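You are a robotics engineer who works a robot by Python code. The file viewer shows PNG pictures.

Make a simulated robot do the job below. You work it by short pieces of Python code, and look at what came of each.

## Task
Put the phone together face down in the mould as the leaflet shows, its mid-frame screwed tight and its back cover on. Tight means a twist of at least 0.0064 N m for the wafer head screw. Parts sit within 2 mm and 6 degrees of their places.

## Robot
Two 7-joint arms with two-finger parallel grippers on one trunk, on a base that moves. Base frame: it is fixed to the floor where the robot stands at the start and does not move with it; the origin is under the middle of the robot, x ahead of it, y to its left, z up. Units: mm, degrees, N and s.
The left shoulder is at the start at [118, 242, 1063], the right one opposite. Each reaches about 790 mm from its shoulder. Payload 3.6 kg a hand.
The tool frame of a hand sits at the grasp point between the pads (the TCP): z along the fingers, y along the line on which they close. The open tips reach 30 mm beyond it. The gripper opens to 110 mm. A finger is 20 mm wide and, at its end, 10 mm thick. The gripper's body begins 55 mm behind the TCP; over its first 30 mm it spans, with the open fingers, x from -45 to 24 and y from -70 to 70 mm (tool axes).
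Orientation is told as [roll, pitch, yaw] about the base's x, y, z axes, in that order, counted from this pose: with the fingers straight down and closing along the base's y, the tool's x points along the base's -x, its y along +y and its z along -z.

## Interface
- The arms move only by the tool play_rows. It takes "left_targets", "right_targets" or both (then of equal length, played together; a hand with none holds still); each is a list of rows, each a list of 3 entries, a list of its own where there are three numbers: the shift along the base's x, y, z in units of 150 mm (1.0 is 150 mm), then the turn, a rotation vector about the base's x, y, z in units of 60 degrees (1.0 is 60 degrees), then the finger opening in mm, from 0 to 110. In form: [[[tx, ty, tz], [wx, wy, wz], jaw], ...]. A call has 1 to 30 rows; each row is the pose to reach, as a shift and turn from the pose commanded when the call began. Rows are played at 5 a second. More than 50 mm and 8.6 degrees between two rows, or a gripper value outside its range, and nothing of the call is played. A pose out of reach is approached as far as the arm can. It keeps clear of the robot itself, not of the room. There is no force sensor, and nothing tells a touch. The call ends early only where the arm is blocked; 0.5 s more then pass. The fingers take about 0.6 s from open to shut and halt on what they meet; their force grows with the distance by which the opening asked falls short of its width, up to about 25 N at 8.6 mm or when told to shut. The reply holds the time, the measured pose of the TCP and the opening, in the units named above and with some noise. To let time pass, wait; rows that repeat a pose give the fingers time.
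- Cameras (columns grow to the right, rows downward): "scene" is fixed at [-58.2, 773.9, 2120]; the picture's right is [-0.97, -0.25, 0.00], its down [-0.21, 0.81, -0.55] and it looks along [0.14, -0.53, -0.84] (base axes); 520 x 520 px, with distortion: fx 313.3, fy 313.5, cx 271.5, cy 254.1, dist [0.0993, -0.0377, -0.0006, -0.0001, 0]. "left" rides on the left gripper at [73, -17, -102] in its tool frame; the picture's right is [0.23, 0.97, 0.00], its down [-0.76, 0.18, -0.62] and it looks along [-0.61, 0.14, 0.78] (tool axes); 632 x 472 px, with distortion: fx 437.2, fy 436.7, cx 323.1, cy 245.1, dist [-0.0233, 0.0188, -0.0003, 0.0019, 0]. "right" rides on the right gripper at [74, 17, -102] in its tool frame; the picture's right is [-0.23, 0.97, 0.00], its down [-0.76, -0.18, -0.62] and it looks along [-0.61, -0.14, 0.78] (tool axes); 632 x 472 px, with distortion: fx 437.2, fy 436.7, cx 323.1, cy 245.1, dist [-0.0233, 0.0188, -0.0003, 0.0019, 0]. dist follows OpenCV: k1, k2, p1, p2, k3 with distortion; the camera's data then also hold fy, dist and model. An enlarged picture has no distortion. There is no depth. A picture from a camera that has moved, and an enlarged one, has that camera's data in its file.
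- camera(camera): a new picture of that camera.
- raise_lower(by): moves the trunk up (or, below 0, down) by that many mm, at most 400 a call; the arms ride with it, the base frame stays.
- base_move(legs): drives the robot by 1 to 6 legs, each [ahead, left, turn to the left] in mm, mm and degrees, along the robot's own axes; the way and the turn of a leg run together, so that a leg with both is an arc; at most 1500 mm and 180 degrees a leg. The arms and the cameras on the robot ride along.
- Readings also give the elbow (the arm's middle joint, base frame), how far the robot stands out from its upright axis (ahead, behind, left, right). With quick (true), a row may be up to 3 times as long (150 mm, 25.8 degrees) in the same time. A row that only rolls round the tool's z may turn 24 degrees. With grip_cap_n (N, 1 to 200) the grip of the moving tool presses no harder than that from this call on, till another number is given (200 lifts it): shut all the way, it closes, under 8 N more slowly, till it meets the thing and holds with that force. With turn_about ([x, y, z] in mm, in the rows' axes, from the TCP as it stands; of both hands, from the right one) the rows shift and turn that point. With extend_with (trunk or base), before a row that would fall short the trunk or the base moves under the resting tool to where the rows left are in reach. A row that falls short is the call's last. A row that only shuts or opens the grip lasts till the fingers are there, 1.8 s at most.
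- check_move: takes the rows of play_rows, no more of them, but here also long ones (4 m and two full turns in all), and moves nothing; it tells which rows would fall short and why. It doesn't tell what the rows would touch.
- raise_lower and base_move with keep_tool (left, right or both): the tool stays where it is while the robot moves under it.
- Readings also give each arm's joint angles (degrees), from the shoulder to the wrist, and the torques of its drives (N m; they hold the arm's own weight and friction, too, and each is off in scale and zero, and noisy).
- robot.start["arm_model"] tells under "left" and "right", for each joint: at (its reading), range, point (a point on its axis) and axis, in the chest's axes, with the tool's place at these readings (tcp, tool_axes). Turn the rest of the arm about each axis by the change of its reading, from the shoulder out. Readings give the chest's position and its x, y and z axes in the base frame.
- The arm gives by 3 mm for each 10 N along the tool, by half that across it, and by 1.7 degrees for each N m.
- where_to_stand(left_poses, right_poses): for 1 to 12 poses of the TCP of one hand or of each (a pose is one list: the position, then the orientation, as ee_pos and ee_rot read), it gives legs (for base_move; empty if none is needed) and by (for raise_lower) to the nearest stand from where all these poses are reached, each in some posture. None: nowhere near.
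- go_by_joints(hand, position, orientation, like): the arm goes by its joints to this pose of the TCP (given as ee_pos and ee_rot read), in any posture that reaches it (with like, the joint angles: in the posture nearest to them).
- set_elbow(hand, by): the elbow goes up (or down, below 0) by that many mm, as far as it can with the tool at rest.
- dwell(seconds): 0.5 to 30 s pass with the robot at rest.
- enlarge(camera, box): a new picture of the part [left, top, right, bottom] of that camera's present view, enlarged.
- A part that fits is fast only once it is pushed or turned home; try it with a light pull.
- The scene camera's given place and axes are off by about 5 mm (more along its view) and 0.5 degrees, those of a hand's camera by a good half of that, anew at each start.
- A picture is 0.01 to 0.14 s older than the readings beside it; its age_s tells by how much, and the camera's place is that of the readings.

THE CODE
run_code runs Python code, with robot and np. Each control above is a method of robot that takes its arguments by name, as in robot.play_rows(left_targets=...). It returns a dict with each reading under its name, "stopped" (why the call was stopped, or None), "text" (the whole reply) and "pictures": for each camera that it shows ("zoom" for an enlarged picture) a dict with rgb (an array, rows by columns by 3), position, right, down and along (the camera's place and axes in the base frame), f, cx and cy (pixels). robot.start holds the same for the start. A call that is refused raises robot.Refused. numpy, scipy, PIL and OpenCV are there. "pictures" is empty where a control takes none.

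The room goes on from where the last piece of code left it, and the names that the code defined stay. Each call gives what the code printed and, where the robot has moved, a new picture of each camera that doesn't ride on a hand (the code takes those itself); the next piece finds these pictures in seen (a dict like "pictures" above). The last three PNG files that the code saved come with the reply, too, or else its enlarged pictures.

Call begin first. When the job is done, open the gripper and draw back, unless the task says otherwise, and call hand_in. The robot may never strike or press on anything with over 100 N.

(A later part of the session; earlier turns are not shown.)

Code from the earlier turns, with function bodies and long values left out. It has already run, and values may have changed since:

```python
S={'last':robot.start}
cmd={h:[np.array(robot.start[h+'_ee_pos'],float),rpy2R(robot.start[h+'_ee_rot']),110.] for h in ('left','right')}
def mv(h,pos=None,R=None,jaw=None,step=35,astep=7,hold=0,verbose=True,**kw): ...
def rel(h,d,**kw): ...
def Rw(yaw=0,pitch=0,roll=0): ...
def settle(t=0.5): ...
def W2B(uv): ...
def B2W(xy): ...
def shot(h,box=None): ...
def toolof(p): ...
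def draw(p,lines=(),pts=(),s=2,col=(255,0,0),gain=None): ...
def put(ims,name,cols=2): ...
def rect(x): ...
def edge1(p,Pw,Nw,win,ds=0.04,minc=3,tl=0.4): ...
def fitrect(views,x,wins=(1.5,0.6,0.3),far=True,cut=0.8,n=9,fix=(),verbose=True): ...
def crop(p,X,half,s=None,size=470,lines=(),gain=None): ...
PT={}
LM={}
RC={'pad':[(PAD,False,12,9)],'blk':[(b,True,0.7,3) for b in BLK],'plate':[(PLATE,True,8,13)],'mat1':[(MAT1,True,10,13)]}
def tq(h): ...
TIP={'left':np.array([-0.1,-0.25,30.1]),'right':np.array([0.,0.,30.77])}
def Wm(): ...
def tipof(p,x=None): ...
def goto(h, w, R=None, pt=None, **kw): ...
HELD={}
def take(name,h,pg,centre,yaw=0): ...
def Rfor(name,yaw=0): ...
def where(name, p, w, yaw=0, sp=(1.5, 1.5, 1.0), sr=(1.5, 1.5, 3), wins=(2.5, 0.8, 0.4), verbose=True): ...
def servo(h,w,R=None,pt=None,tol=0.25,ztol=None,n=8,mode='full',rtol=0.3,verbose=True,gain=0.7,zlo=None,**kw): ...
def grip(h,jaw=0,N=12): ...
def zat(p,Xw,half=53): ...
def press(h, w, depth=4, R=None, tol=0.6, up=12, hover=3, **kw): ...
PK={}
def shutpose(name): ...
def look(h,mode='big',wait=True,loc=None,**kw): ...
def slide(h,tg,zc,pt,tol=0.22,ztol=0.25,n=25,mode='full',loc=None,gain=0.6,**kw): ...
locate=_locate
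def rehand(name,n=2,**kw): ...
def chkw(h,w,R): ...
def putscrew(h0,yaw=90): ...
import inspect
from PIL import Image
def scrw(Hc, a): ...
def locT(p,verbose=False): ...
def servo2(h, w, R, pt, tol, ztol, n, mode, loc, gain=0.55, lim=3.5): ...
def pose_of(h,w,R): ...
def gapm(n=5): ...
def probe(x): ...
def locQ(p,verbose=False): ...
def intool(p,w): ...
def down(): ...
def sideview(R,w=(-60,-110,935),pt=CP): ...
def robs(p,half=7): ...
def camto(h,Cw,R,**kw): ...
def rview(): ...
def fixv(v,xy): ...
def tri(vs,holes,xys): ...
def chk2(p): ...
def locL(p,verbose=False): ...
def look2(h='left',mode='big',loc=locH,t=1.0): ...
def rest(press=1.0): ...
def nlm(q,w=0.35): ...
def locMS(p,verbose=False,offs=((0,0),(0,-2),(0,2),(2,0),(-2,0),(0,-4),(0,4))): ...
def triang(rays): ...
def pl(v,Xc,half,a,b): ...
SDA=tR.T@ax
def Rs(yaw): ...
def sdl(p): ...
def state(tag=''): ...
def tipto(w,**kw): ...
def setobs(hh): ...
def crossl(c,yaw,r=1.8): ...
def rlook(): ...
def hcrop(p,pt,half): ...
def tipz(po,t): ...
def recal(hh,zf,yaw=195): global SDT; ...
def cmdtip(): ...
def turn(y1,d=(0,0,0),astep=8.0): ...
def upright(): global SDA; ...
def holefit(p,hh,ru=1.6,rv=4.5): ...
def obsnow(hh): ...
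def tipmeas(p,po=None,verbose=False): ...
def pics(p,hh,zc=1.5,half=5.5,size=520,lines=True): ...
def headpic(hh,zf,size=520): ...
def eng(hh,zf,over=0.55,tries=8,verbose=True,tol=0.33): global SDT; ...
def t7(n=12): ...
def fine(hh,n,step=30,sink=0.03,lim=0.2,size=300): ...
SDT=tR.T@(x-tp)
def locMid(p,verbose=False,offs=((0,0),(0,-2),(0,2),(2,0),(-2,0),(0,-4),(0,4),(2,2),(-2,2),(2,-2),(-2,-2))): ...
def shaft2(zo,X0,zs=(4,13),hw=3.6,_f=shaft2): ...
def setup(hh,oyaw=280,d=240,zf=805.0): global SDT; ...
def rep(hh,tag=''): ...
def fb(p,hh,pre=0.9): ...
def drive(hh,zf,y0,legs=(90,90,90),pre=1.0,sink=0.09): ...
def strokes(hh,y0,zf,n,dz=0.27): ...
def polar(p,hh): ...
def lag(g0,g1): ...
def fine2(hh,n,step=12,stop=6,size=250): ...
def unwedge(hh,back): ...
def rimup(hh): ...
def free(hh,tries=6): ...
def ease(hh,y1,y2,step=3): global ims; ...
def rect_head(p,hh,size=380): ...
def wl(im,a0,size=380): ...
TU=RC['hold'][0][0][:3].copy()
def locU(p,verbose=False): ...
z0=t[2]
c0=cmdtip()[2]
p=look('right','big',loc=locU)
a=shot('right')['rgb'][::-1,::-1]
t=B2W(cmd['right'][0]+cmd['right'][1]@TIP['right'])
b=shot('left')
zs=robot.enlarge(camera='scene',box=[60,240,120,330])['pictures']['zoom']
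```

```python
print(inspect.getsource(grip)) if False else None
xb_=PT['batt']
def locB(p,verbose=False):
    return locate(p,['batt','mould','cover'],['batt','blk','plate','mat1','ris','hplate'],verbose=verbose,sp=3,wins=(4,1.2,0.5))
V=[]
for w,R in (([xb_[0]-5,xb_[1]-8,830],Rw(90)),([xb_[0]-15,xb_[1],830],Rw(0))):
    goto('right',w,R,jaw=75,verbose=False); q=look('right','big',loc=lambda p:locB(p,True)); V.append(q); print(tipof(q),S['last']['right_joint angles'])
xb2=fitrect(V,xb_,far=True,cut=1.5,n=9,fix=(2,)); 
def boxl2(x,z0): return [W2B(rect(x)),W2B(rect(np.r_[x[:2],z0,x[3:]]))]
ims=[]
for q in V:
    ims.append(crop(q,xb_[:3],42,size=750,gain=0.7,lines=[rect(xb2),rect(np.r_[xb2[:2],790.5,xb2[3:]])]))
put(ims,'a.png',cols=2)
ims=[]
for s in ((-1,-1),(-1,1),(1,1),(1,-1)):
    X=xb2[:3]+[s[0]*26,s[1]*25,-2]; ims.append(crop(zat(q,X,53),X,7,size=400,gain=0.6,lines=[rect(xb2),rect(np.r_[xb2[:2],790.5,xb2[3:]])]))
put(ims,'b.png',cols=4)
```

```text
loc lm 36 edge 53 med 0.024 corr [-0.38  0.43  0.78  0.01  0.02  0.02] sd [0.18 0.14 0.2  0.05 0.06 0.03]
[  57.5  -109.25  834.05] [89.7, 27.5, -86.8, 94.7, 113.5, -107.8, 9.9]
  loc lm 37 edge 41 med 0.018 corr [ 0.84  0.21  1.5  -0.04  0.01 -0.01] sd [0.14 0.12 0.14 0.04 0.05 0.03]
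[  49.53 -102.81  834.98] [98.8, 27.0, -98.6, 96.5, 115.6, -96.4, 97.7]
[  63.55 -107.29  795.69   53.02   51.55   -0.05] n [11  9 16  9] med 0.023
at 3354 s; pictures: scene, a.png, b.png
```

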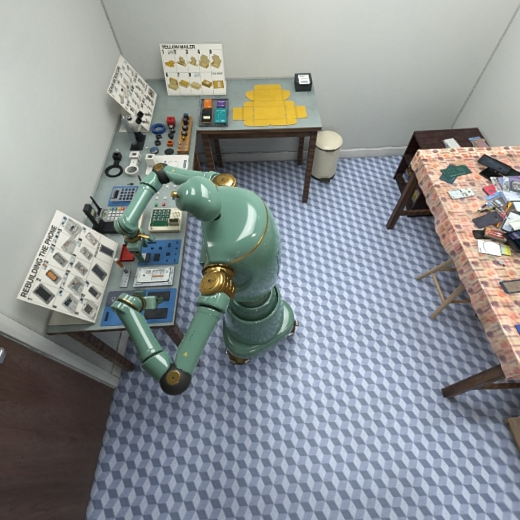

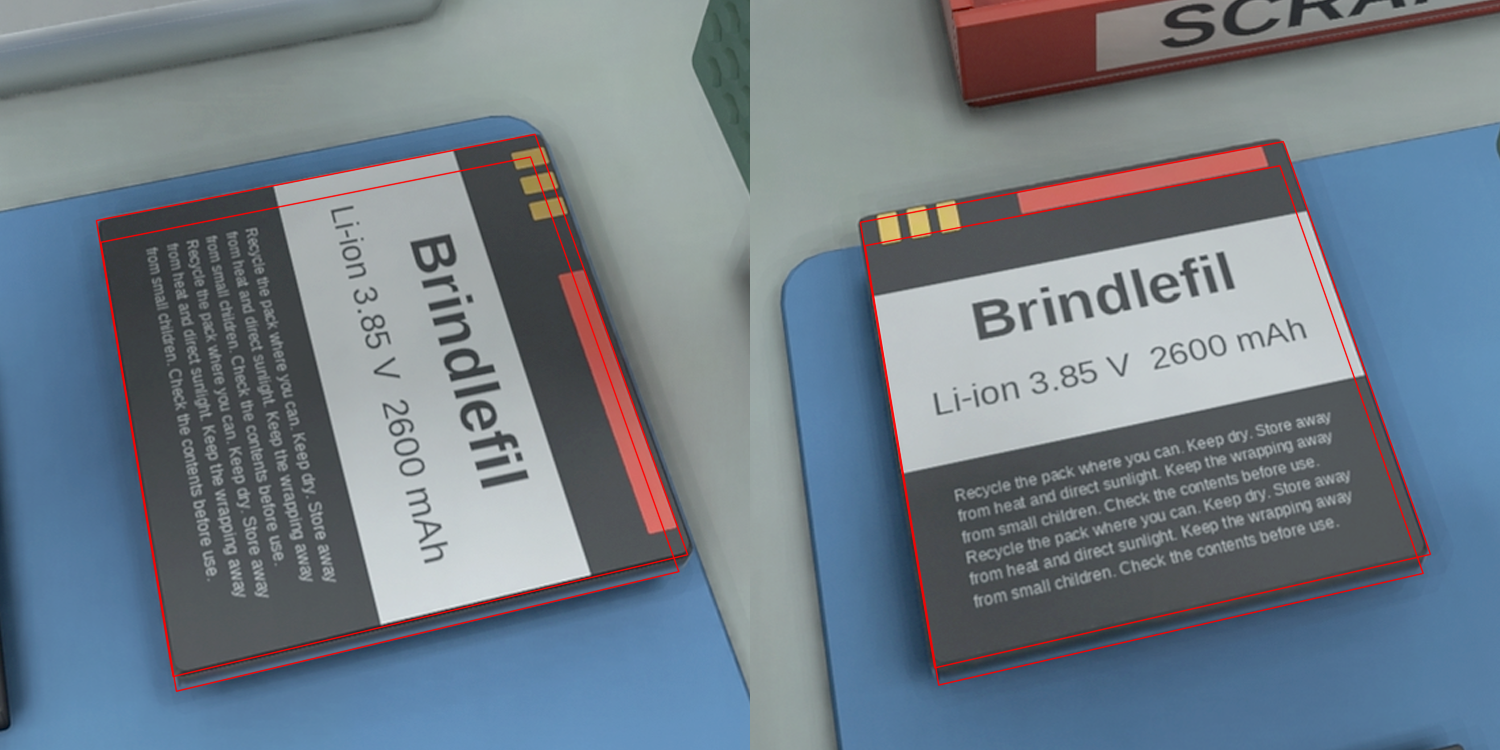

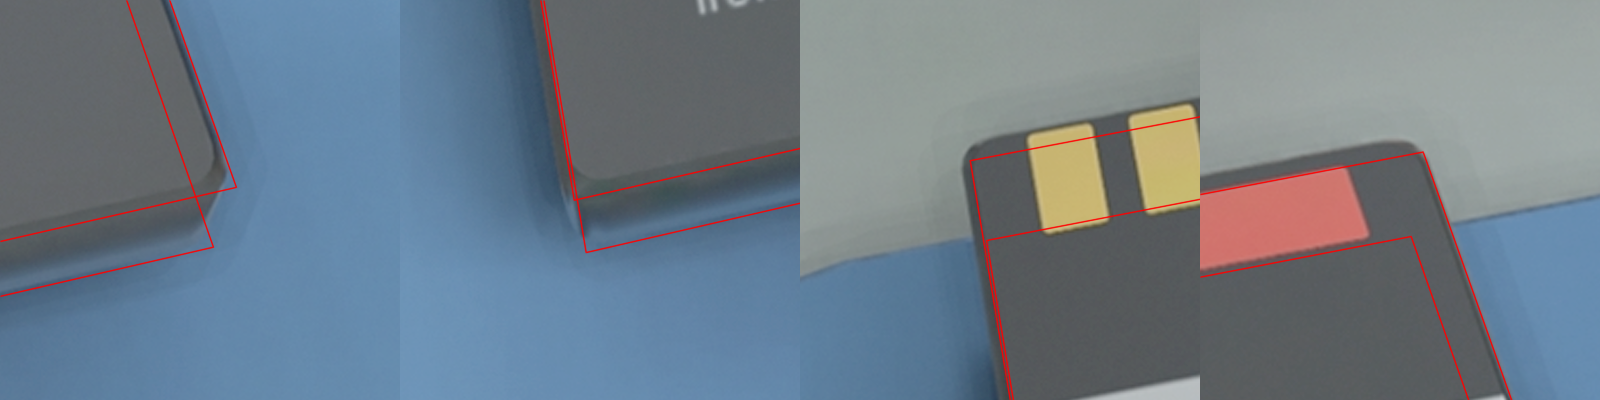

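```python
E=[]
for s in (1,-1):
    X=np.array([76,-107.15+s*25.6,795.69]); z=zat(q,X,53); d=[edge1(z,X+[du,0,0],np.array([0,s,0.]),0.8) for du in (-4,-2,0,2,4)]; print(d); E.append(X[1]+s*np.median([a for a in d if a is not None]))
print(E,np.mean(E),E[0]-E[1])
d=[]
for dv in (-15,0,12):
    X=np.array([90.7,-107.15+dv,795.69]); z=zat(q,X,53); d.append(edge1(z,X,np.array([1.,0,0]),0.5))
print(d)
PT['batt']=np.array([64.05,np.mean(E),795.69,53.35,E[0]-E[1],0.0]); xb_=PT['batt']; RC['batt']=[(xb_.copy(),True,2,5)]
goto('right',[xb_[0],xb_[1]-4,825],Rw(90),jaw=66,verbose=False); goto('right',[xb_[0]+1,xb_[1]-6,803],verbose=False,step=10)
p=servo('right',[xb_[0],xb_[1],799.5],Rw(90),tol=0.7,ztol=0.8,mode='big',loc=locB)
Image.fromarray(p['rgb'][::-1,::-1]).save('a.png')
```

```text
[np.float64(0.009906379620518654), np.float64(0.005786055127525846), np.float64(0.00039063878833734897), np.float64(-0.0022570942223590247), np.float64(-0.004852533005546304)]
[np.float64(0.08794145468176552), np.float64(0.09006534561698366), np.float64(0.09588830750077326), np.float64(0.09487590189762381), np.float64(0.08521232833868335)]
[np.float64(-81.54960936121168), np.float64(-132.84006534561698)] -107.19483735341433 51.2904559844053
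[np.float64(0.13498213652216862), None, np.float64(0.18500857627661405)]
servo right it 2 at [  63.89 -107.38  799.46] err [-0.16 -0.19 -0.04] rot err [-0.15 -0.04 -0.05] sd [0.16 0.13 0.17] OK
at 3361 s; pictures: scene, a.png
```

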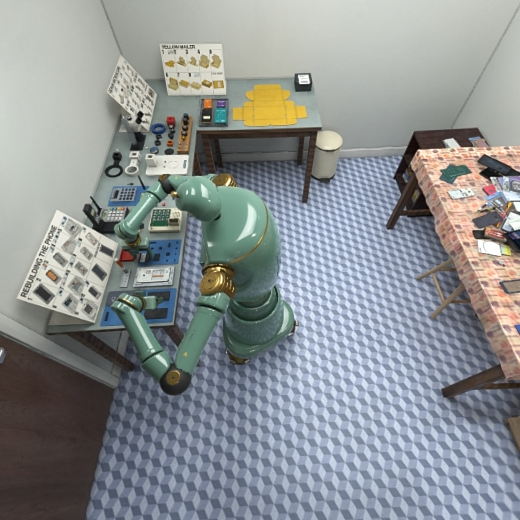

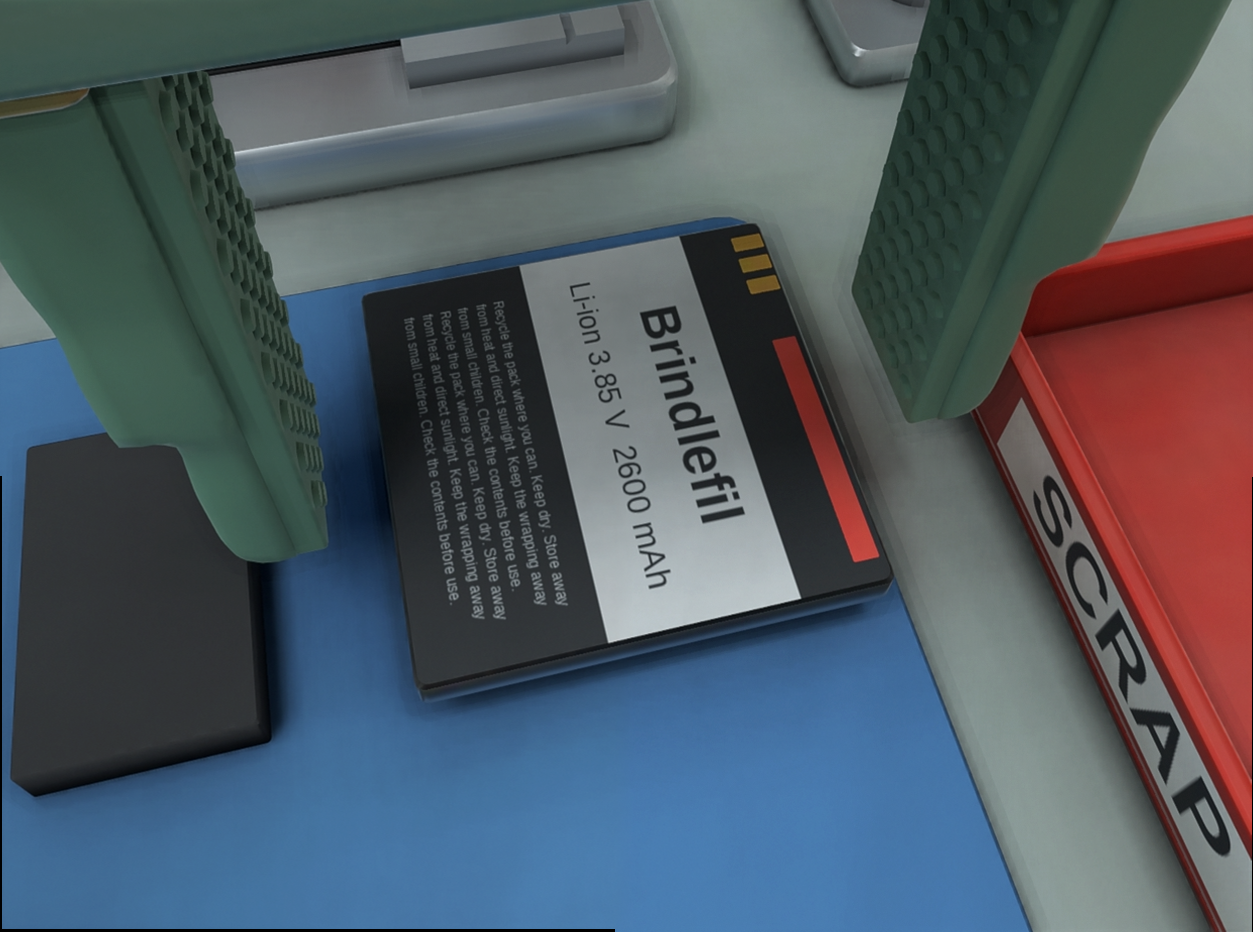

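```python
PT['batt'][0]=64.15; xb_=PT['batt']; RC['batt']=[(xb_.copy(),True,2,5)]
mv('right',jaw=60,verbose=False)
p=servo2('right',[xb_[0],xb_[1],793.6],Rw(90),TIP['right'],(0.8,0.5),0.35,12,'big',locB)
mv('right',jaw=0,verbose=False,grip_cap_n=6); settle(1.2); p=look('right','big',loc=locB); print(tipof(p),S['last']['right_finger_gap'])
if 793.0<tipof(p)[2]<794.3:
    mv('right',jaw=0,verbose=False,grip_cap_n=12); settle(1.0); p=look('right','big',loc=locB); print(tipof(p),S['last']['right_finger_gap'])
    take('batt','right',p,[xb_[0],xb_[1],795.69],0); HELD['batt']['box']='big'; shutpose('batt')
    rel('right',[0,0,8],step=4,verbose=False); q=rehand('batt'); print(S['last']['right_finger_gap'])
    Image.fromarray(draw(q,[W2B(rect(xb_))],s=1,gain=0.8)).save('a.png')
```

```text
servo2 it 9 at [  64.58 -106.79  793.68] err [ 0.4  -0.43  0.08] OK 
[  64.06 -106.63  793.11] 53.6
[  64.05 -106.61  793.08] 53.4
batt [ 0.59 -0.1  -2.61]
batt in tool [ 0.57 -0.1  -2.58] tilt [-0.2   0.15 89.98]
  loc lm 35 edge 11 med 0.011 corr [ 0.  0. -0.  0. -0. -0.] sd [0.03 0.1  0.17 0.17 0.19 0.08]
batt in tool [ 0.57 -0.1  -2.58] tilt [-0.2   0.14 89.97]
53.4
at 3376 s; pictures: scene, a.png
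```

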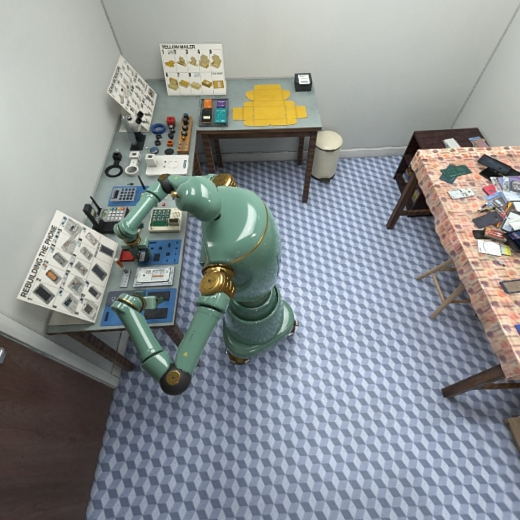

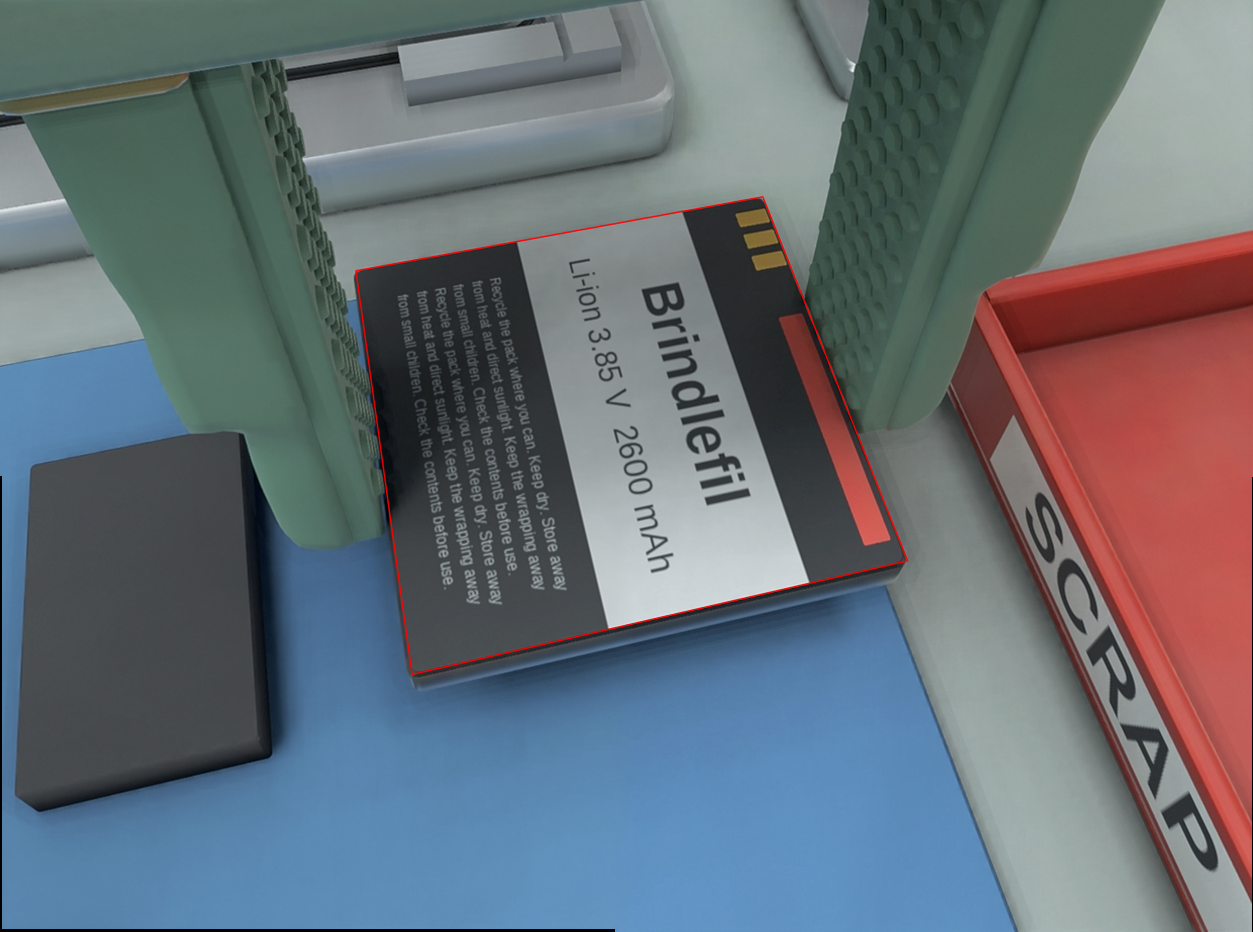

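```python
H=HELD['batt']; pt=H['pt']; tg=np.array([-19.05,0.0])
goto('right',[64,-107,835],pt=pt,step=15,verbose=False); goto('right',[-19,-90,835],pt=pt,step=25,verbose=False); goto('right',[tg[0]+1,tg[1]-4,830],Rfor('batt'),pt=pt,step=25,verbose=False)
goto('right',[tg[0]+1,tg[1]-4,813],pt=pt,step=12,verbose=False)
q=rehand('batt'); pt=H['pt']
p=servo('right',[tg[0],tg[1],811],Rfor('batt'),pt=pt,tol=0.6,ztol=0.7,mode='big',loc=locMS); print(p['n'])
W0=RC['mid'][1][0]
Image.fromarray(draw(p,[W2B(rect(W0))]+[(l,(0,255,0)) for l in [W2B(rect(np.r_[tipof(p,pt)[:2],803.86,54,52,0]))]],s=1,gain=0.8)).save('a.png')
```

```text
batt in tool [ 0.57 -0.1  -2.58] tilt [-0.2   0.18 89.98]
  loc lm 35 edge 11 med 0.012 corr [ 0. -0.  0. -0.  0.  0.] sd [0.03 0.1  0.18 0.18 0.19 0.08]
batt in tool [ 0.57 -0.1  -2.58] tilt [-0.2   0.18 89.98]
servo right it 1 at [-18.79   0.24 810.92] err [ 0.26  0.24 -0.08] rot err [-0.2  -0.16  0.01] sd [0.02 0.03 0.04] OK
7
at 3383 s; pictures: scene, a.png
```

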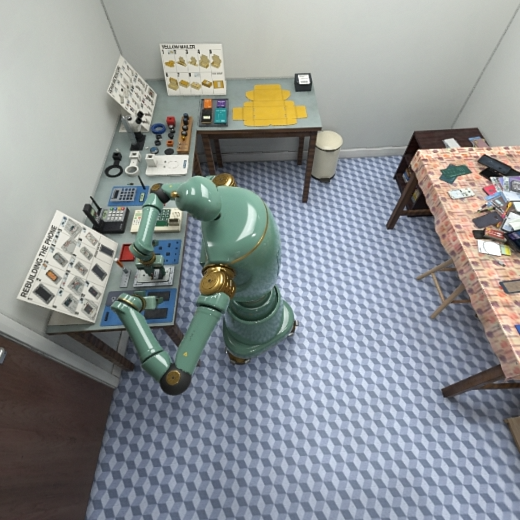

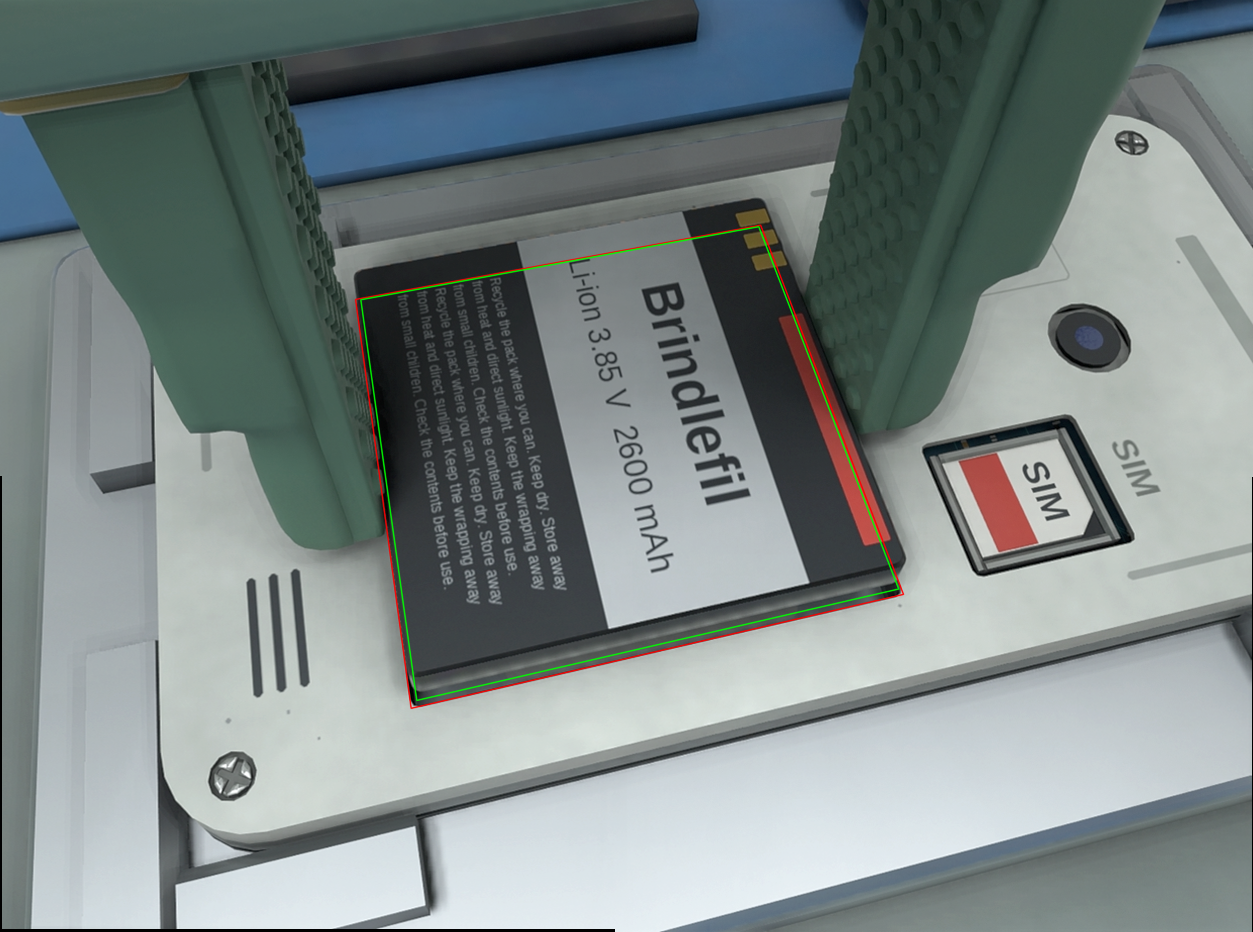

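```python
def blook(): return look('right','big',loc=locMS)
ok=False
for k in range(6):
    p=servo2('right',[tg[0],tg[1],810.0],None,pt,(0.35,0.35),0.5,8,'big',locMS); t=tipof(p,pt)
    rel('right',Wm()@np.r_[(tg-t[:2])*0.5,808.2-t[2]],verbose=False); p=blook(); t=tipof(p,pt); q=rehand('batt',n=1); print('in',t)
    if np.hypot(*(t[:2]-tg))<0.6 and t[2]<808.75: ok=True; break
    rel('right',[0,0,2],verbose=False)
if ok:
    rel('right',Wm()@np.r_[(tg-t[:2])*0.5,806.44-0.6-t[2]],verbose=False); p=blook(); q=rehand('batt',n=1); pt=H['pt']; print('down',tipof(p,pt),tipof(p))
Image.fromarray(draw(p,[W2B(rect(W0))],s=1,gain=0.8)).save('a.png')
```

```text
servo2 it 6 at [-19.07   0.15 810.17] err [0.15 0.02 0.17] OK 
  loc lm 35 edge 10 med 0.013 corr [-0.01  0.01 -0.03  0.04  0.02  0.  ] sd [0.03 0.1  0.18 0.17 0.19 0.08]
batt in tool [ 0.58 -0.11 -2.6 ] tilt [-0.15  0.16 89.98]
in [-19.36   0.4  807.18]
  loc lm 35 edge 11 med 0.014 corr [ 0.01  0.02 -0.03  0.03  0.01  0.  ] sd [0.03 0.1  0.18 0.17 0.19 0.08]
batt in tool [ 0.59 -0.1  -2.64] tilt [-0.13  0.15 89.98]
down [-18.99  -0.46 806.35] [-19.08   0.12 803.71]
at 3393 s; pictures: scene, a.png
```

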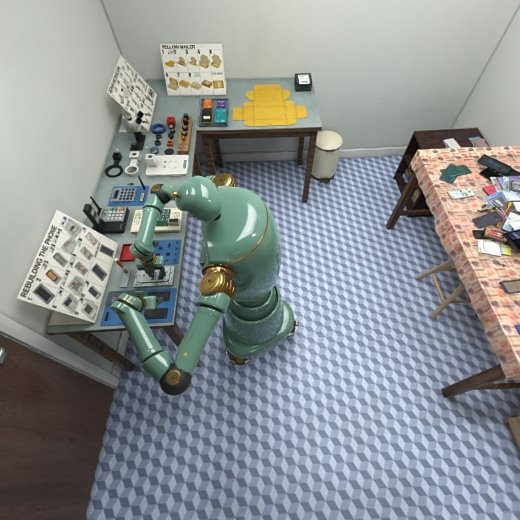

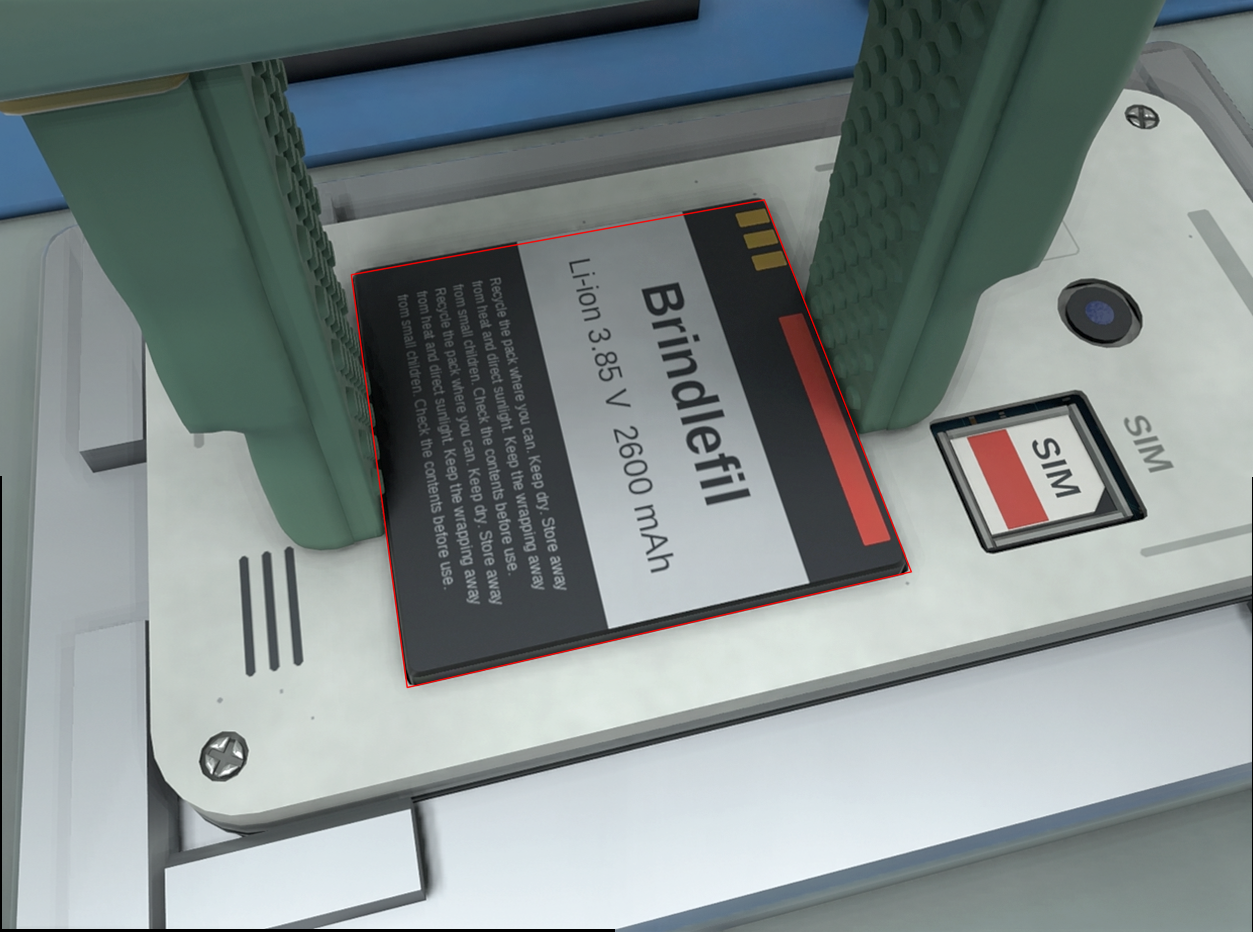

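```python
p=slide('right',tg,806.4,pt,tol=0.2,ztol=0.3,n=12,mode='big',loc=locMS)
if p['done']:
    mv('right',jaw=60,verbose=False,grip_cap_n=200); settle(); rel('right',[0,0,14],step=5,verbose=False); mv('right',jaw=80,verbose=False)
    p=blook(); where('batt',p,[tg[0],tg[1],803.5],sp=(1.5,1.5,2))
    Image.fromarray(draw(p,[],s=1,gain=0.8)).save('a.png')
```

```text
slide it 11 err [-0.28  0.24 -0.13] cmd d [ 0.5  -0.39 -0.31] tips z 803.64 [12.31 -0.01  5.41] NOT OK
[[ 0.07  0.06  0.58  0.27 -0.13 -0.13 -0.28 -0.3  -0.27 -0.27 -0.27 -0.28]
 [-0.44 -0.44 -0.34 -0.25  0.39  0.39  0.24  0.23  0.24  0.24  0.24  0.24]
 [-0.06 -0.07  0.31  0.05  0.01 -0.    0.02 -0.01 -0.12 -0.13 -0.13 -0.13]]
at 3403 s; pictures: scene, 13404_zoom.png, 13405_zoom.png, 13406_zoom.png
```

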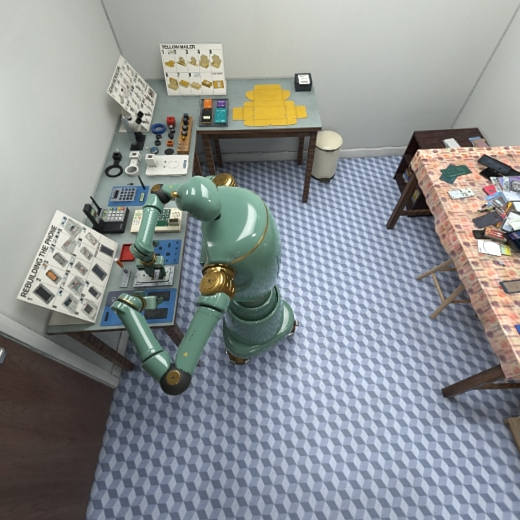

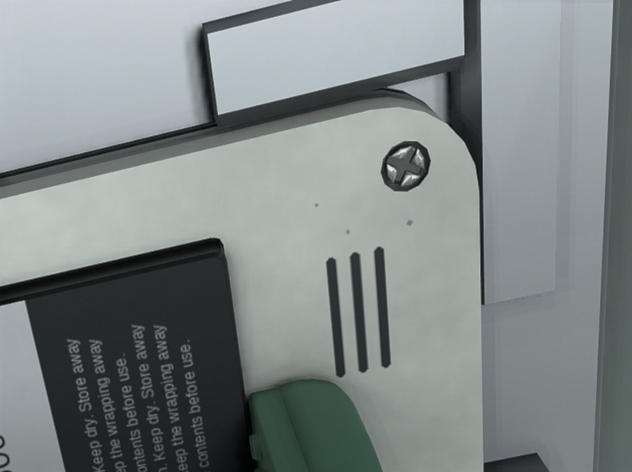

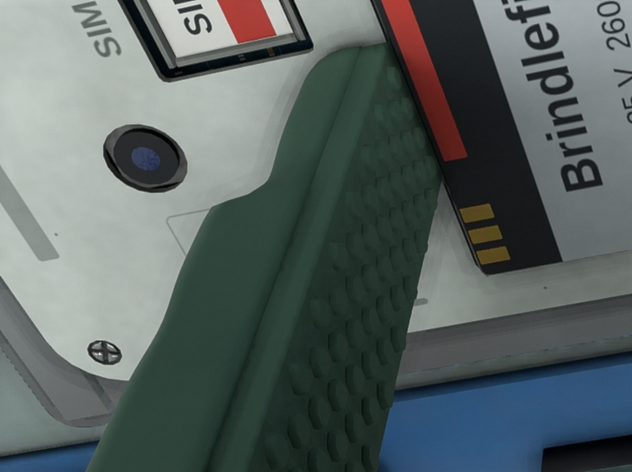

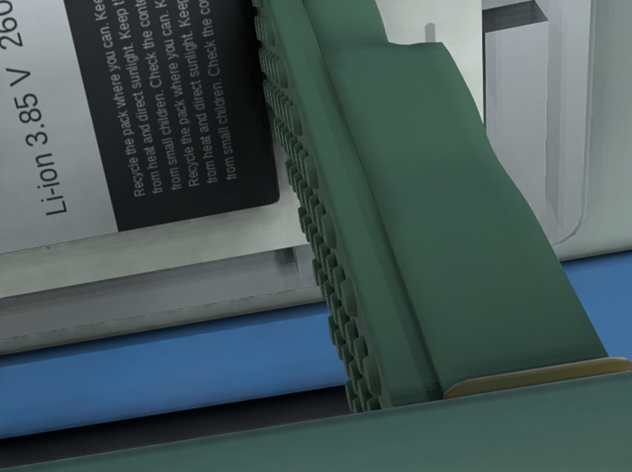

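```python
rel('right',Wm()@np.array([-0.2,0.15,1.6]),verbose=False); ok=False
for k in range(10):
    p=blook(); t=tipof(p,pt)
    rel('right',Wm()@np.r_[(tg-t[:2])*0.5,806.4-0.5-t[2]],verbose=False); p=blook(); t2=tipof(p,pt); print(k,t-np.r_[tg,806.4],t2-np.r_[tg,806.4])
    if np.hypot(*(t2[:2]-tg))<0.22 and t2[2]<806.6: ok=True; break
    rel('right',Wm()@np.r_[(tg-t2[:2])*0.3,1.4],verbose=False)
if ok:
    mv('right',jaw=60,verbose=False,grip_cap_n=200); settle(); rel('right',[0,0,14],step=5,verbose=False); mv('right',jaw=80,verbose=False)
    p=blook(); where('batt',p,[tg[0],tg[1],803.5],sp=(1.5,1.5,2))
Image.fromarray(draw(p,[],s=1,gain=0.8)).save('a.png')
```

```text
0 [ 0.13 -0.56  0.07] [ 0.14 -0.53 -0.05]
1 [-0.28 -0.41  1.37] [ 0.31 -0.37  0.06]
2 [-0.26 -0.2   0.42] [-0.23 -0.19  0.4 ]
3 [ 0.27 -0.09  0.83] [-0.28  0.11  0.14]
4 [0.23 0.2  1.59] [-0.27 -0.36 -0.1 ]
5 [ 0.12 -0.19  0.18] [ 0.3  -0.15 -0.07]
6 [-0.32 -0.6   1.42] [-0.32  0.32  0.08]
7 [-0.33  0.39  1.12] [-0.33  0.14  0.03]
8 [-0.33  0.15  0.18] [-0.03  0.38 -0.  ]
9 [0.51 0.38 0.33] [0.47 0.39 0.35]
at 3423 s; pictures: scene, a.png
```

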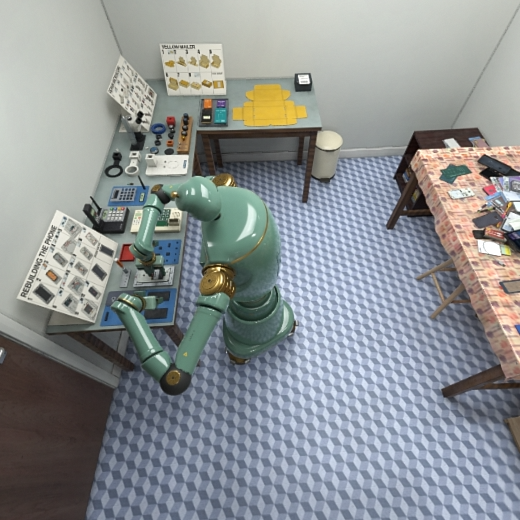

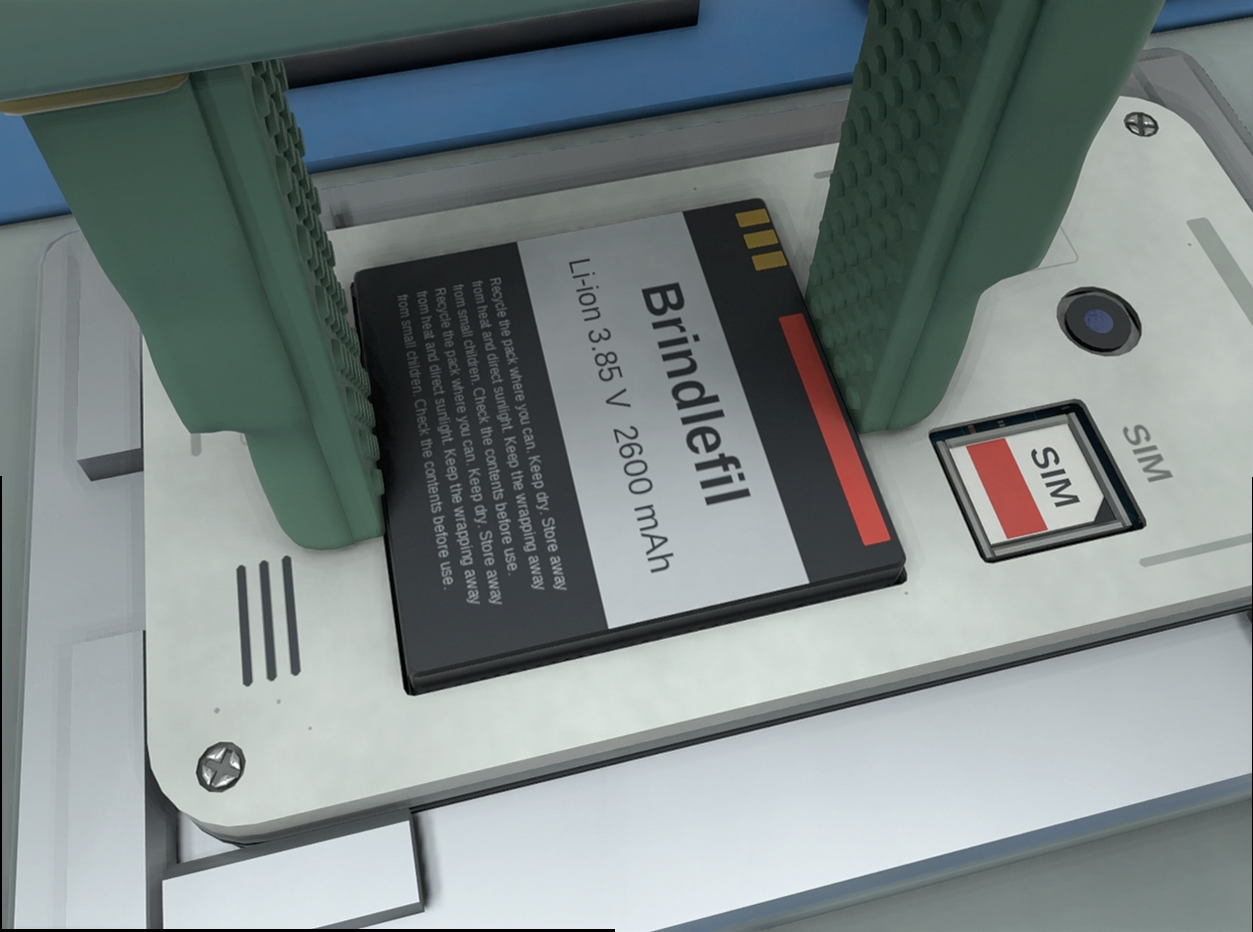

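```python
tg=np.array([-19.0,-0.08]); ok=False
for k in range(14):
    p=blook(); t=tipof(p,pt); print(k,t-np.r_[tg,806.4])
    if np.hypot(*(t[:2]-tg))<0.27 and t[2]<807.0: ok=True; break
    rel('right',Wm()@np.r_[(tg-t[:2])*0.55,np.clip(0.6*(806.6-t[2]),-0.6,0.35)],verbose=False)
if ok:
    rel('right',[0,0,806.3-t[2]],jaw=60,verbose=False,grip_cap_n=200); settle(); rel('right',[0,0,14],step=5,verbose=False); mv('right',jaw=80,verbose=False)
    p=blook(); where('batt',p,[tg[0],tg[1],803.5],sp=(1.5,1.5,2))
Image.fromarray(draw(p,[],s=1,gain=0.8)).save('a.png')
```

```text
0 [ 0.66 -0.37  1.74]
1 [ 0.09 -0.19  1.07]
2 [ 0.1  -0.19  1.1 ]
3 [0.64 0.49 0.39]
4 [ 0.04 -0.3   0.77]
5 [-0.34 -0.21  0.12]
6 [-0.26 -0.13 -0.09]
7 [0.2  0.03 0.22]
  loc lm 34 edge 12 med 0.015 corr [-0.24 -0.04 -0.13 -0.03  0.14 -0.06] sd [0.03 0.12 0.26 0.25 0.24 0.09]
batt lies at [-18.76  -0.04 803.63] rot [ 0.03 -0.14  0.06]
at 3433 s; pictures: scene, a.png
```

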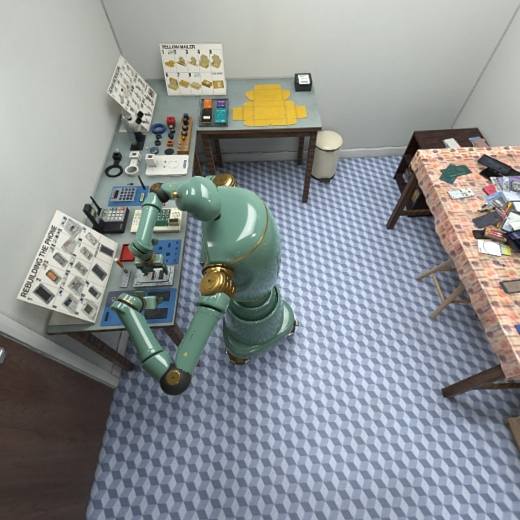

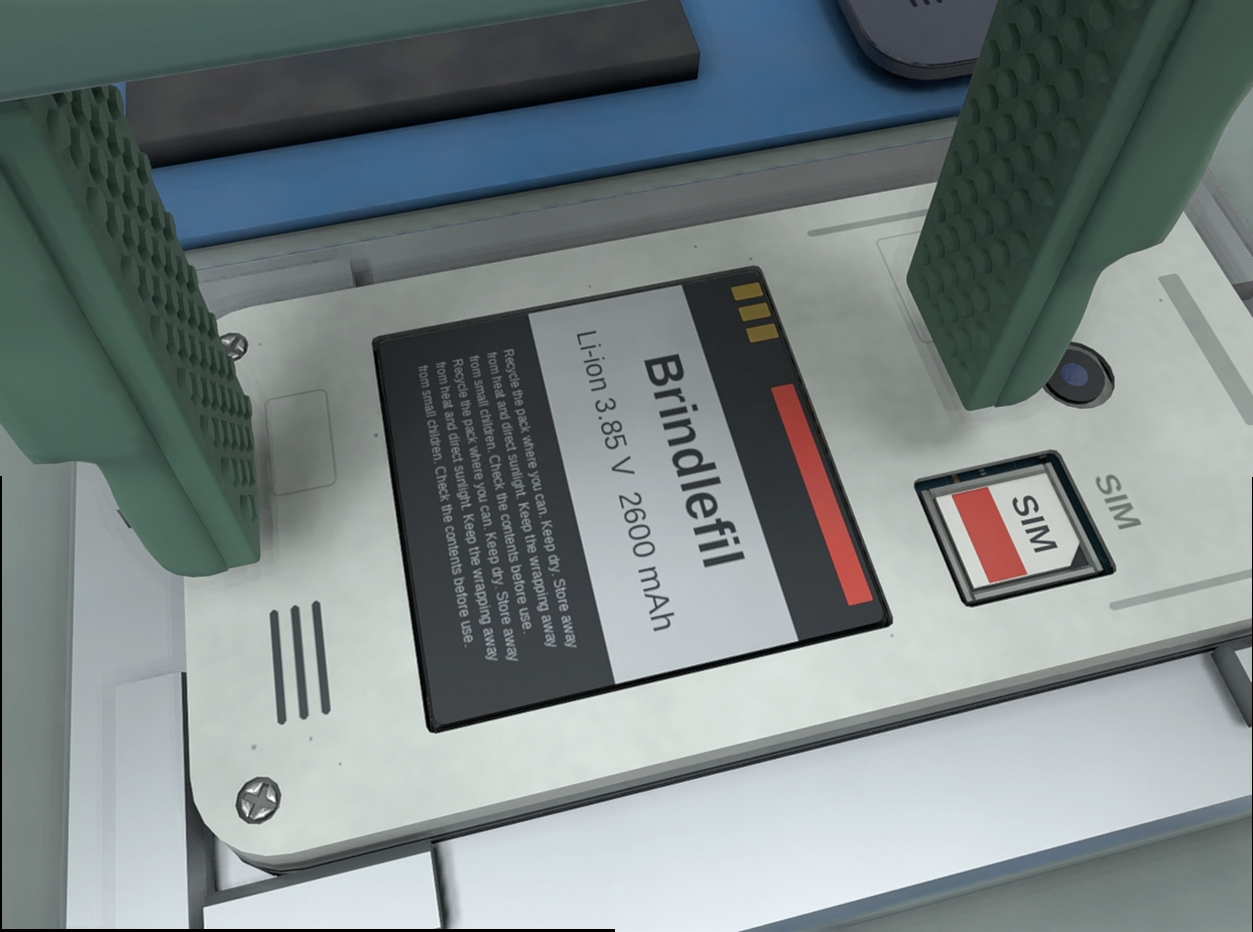

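```python
mv('right',jaw=12,verbose=False)
press('right',[-19,0,803.6],depth=5.5,R=Rw(90),loc=locMS)
mv('right',jaw=90,verbose=False); rel('right',[0,0,10],verbose=False)
p=blook(); where('batt',p,[-18.9,0,803.5],sp=(1.5,1.5,2))
goto('right',[-25,-4,828],Rw(0),verbose=False); p=blook(); where('batt',p,[-18.9,0,803.5],sp=(1.5,1.5,2))
Image.fromarray(draw(p,[],s=1,gain=0.8)).save('a.png')
po=look('left','big',loc=locMS); print(po['n']); X=np.array([-19,-26,803.5]); ims=[crop(zat(po,X+[d,0,0],53),X+[d,0,0],12,size=500,gain=0.6) for d in (-22,22)]; put(ims,'b.png',cols=2)
```

```text
servo right it 2 at [-18.56  -0.22 807.26] err [ 0.44 -0.22  0.66] rot err [ 0.11 -0.04 -0.01] sd [0.02 0.02 0.03] OK
pressed at [-18.18  -0.27 803.28] dtorque [-4.04  0.81 -4.14]
  loc lm 34 edge 13 med 0.013 corr [-0.04  0.01  0.08 -0.2   0.13 -0.04] sd [0.02 0.12 0.25 0.24 0.26 0.09]
batt lies at [-18.86  -0.01 803.42] rot [ 0.2  -0.13  0.04]
  loc lm 35 edge 15 med 0.011 corr [-0.01 -0.01 -0.01  0.25  0.03 -0.04] sd [0.09 0.03 0.18 0.22 0.18 0.08]
batt lies at [-18.89   0.01 803.51] rot [-0.25 -0.03  0.04]
12
at 3445 s; pictures: scene, a.png, b.png
```

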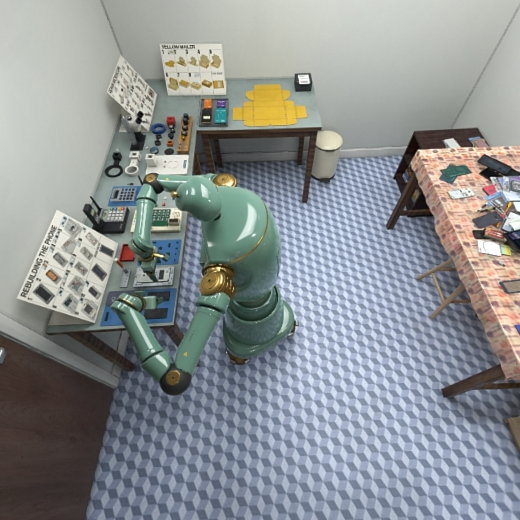

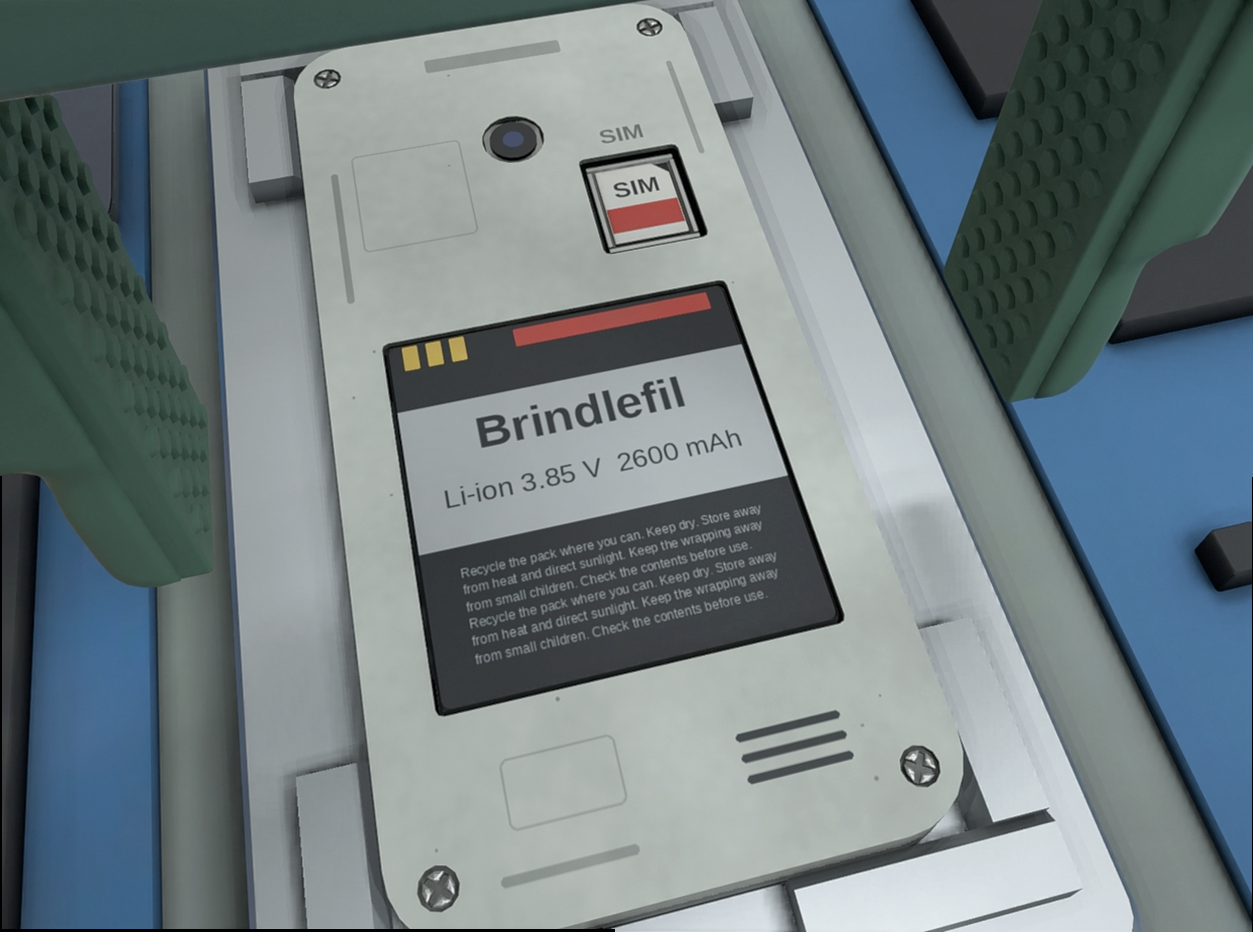

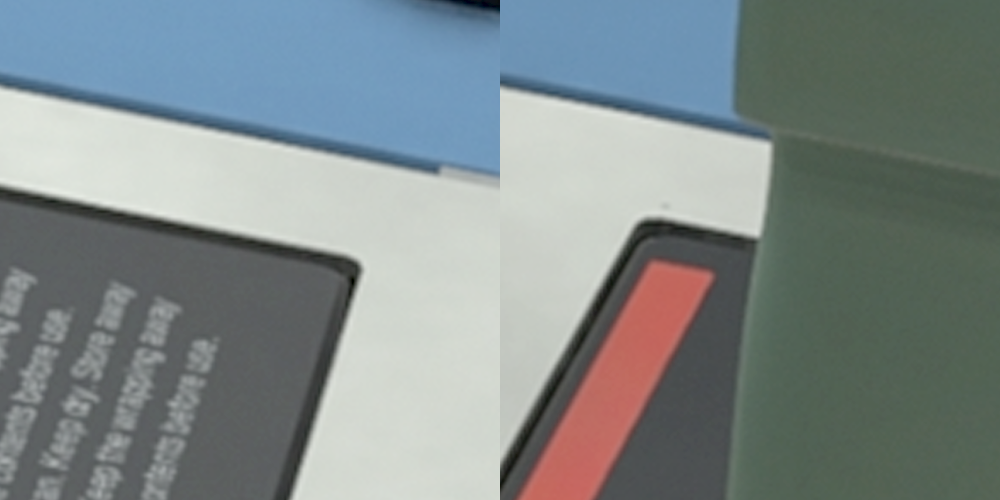

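```python
goto('right',[-25,-60,880],verbose=False); goto('right',[0,-200,900],Rw(90,-30),verbose=False,jaw=90)
print(len(LM['cover']),np.array([l['X'] for l in LM['cover']]).round(1).T)
def locC(p,verbose=False):
    return locate(p,['cover','mould'],['blk','plate','hplate','posts'],verbose=verbose,sp=3,wins=(4,1.2,0.5))
V=[]
for w,R in (([110,125,860],Rw(270,0)),([105,104,860],Rw(180,0)),([115,90,865],Rw(100,0))):
    chkw('left',w,R); goto('left',w,R,jaw=100,verbose=False); q=look('left','big',loc=lambda p:locC(p,True)); V.append(q); print(tipof(q),S['last']['left_joint angles'])
    Image.fromarray(q['rgb'][::-1,::-1]).save('abc'[len(V)-1]+'.png')
```

```text
9 [[697.5 692.9 689.6 700.9 694.1 706.8 669.  731.7 745.7]
 [285.  283.6 294.6 296.5 296.1 319.7 329.3 310.  322. ]
 [791.4 791.4 791.4 791.4 791.4 791.4 791.1 791.5 791.5]]
every row is in reach
  loc lm 11 edge 70 med 0.041 corr [ 0.39  0.08 -1.21  0.03  0.05  0.04] sd [0.22 0.17 0.23 0.06 0.05 0.03]
[107.69 128.06 857.2 ] [94.0, 27.5, -87.3, 85.7, -131.6, 107.2, 115.7]
every row is in reach
  loc lm 10 edge 51 med 0.032 corr [ 1.19 -0.33 -0.17  0.02 -0.02  0.  ] sd [0.23 0.24 0.17 0.06 0.06 0.04]
[104.77 105.86 857.35] [101.2, 24.3, -98.2, 84.6, -119.3, 97.3, 32.2]
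every row is in reach
  loc lm 9 edge 14 med 0.027 corr [ 0.79 -0.12 -0.36  0.    0.   -0.  ] sd [0.26 0.25 0.24 0.07 0.07 0.05]
[114.22  92.18 861.72] [106.5, 19.7, -105.8, 79.7, -110.1, 92.0, -47.3]
at 3458 s; pictures: scene, a.png, b.png, c.png
```

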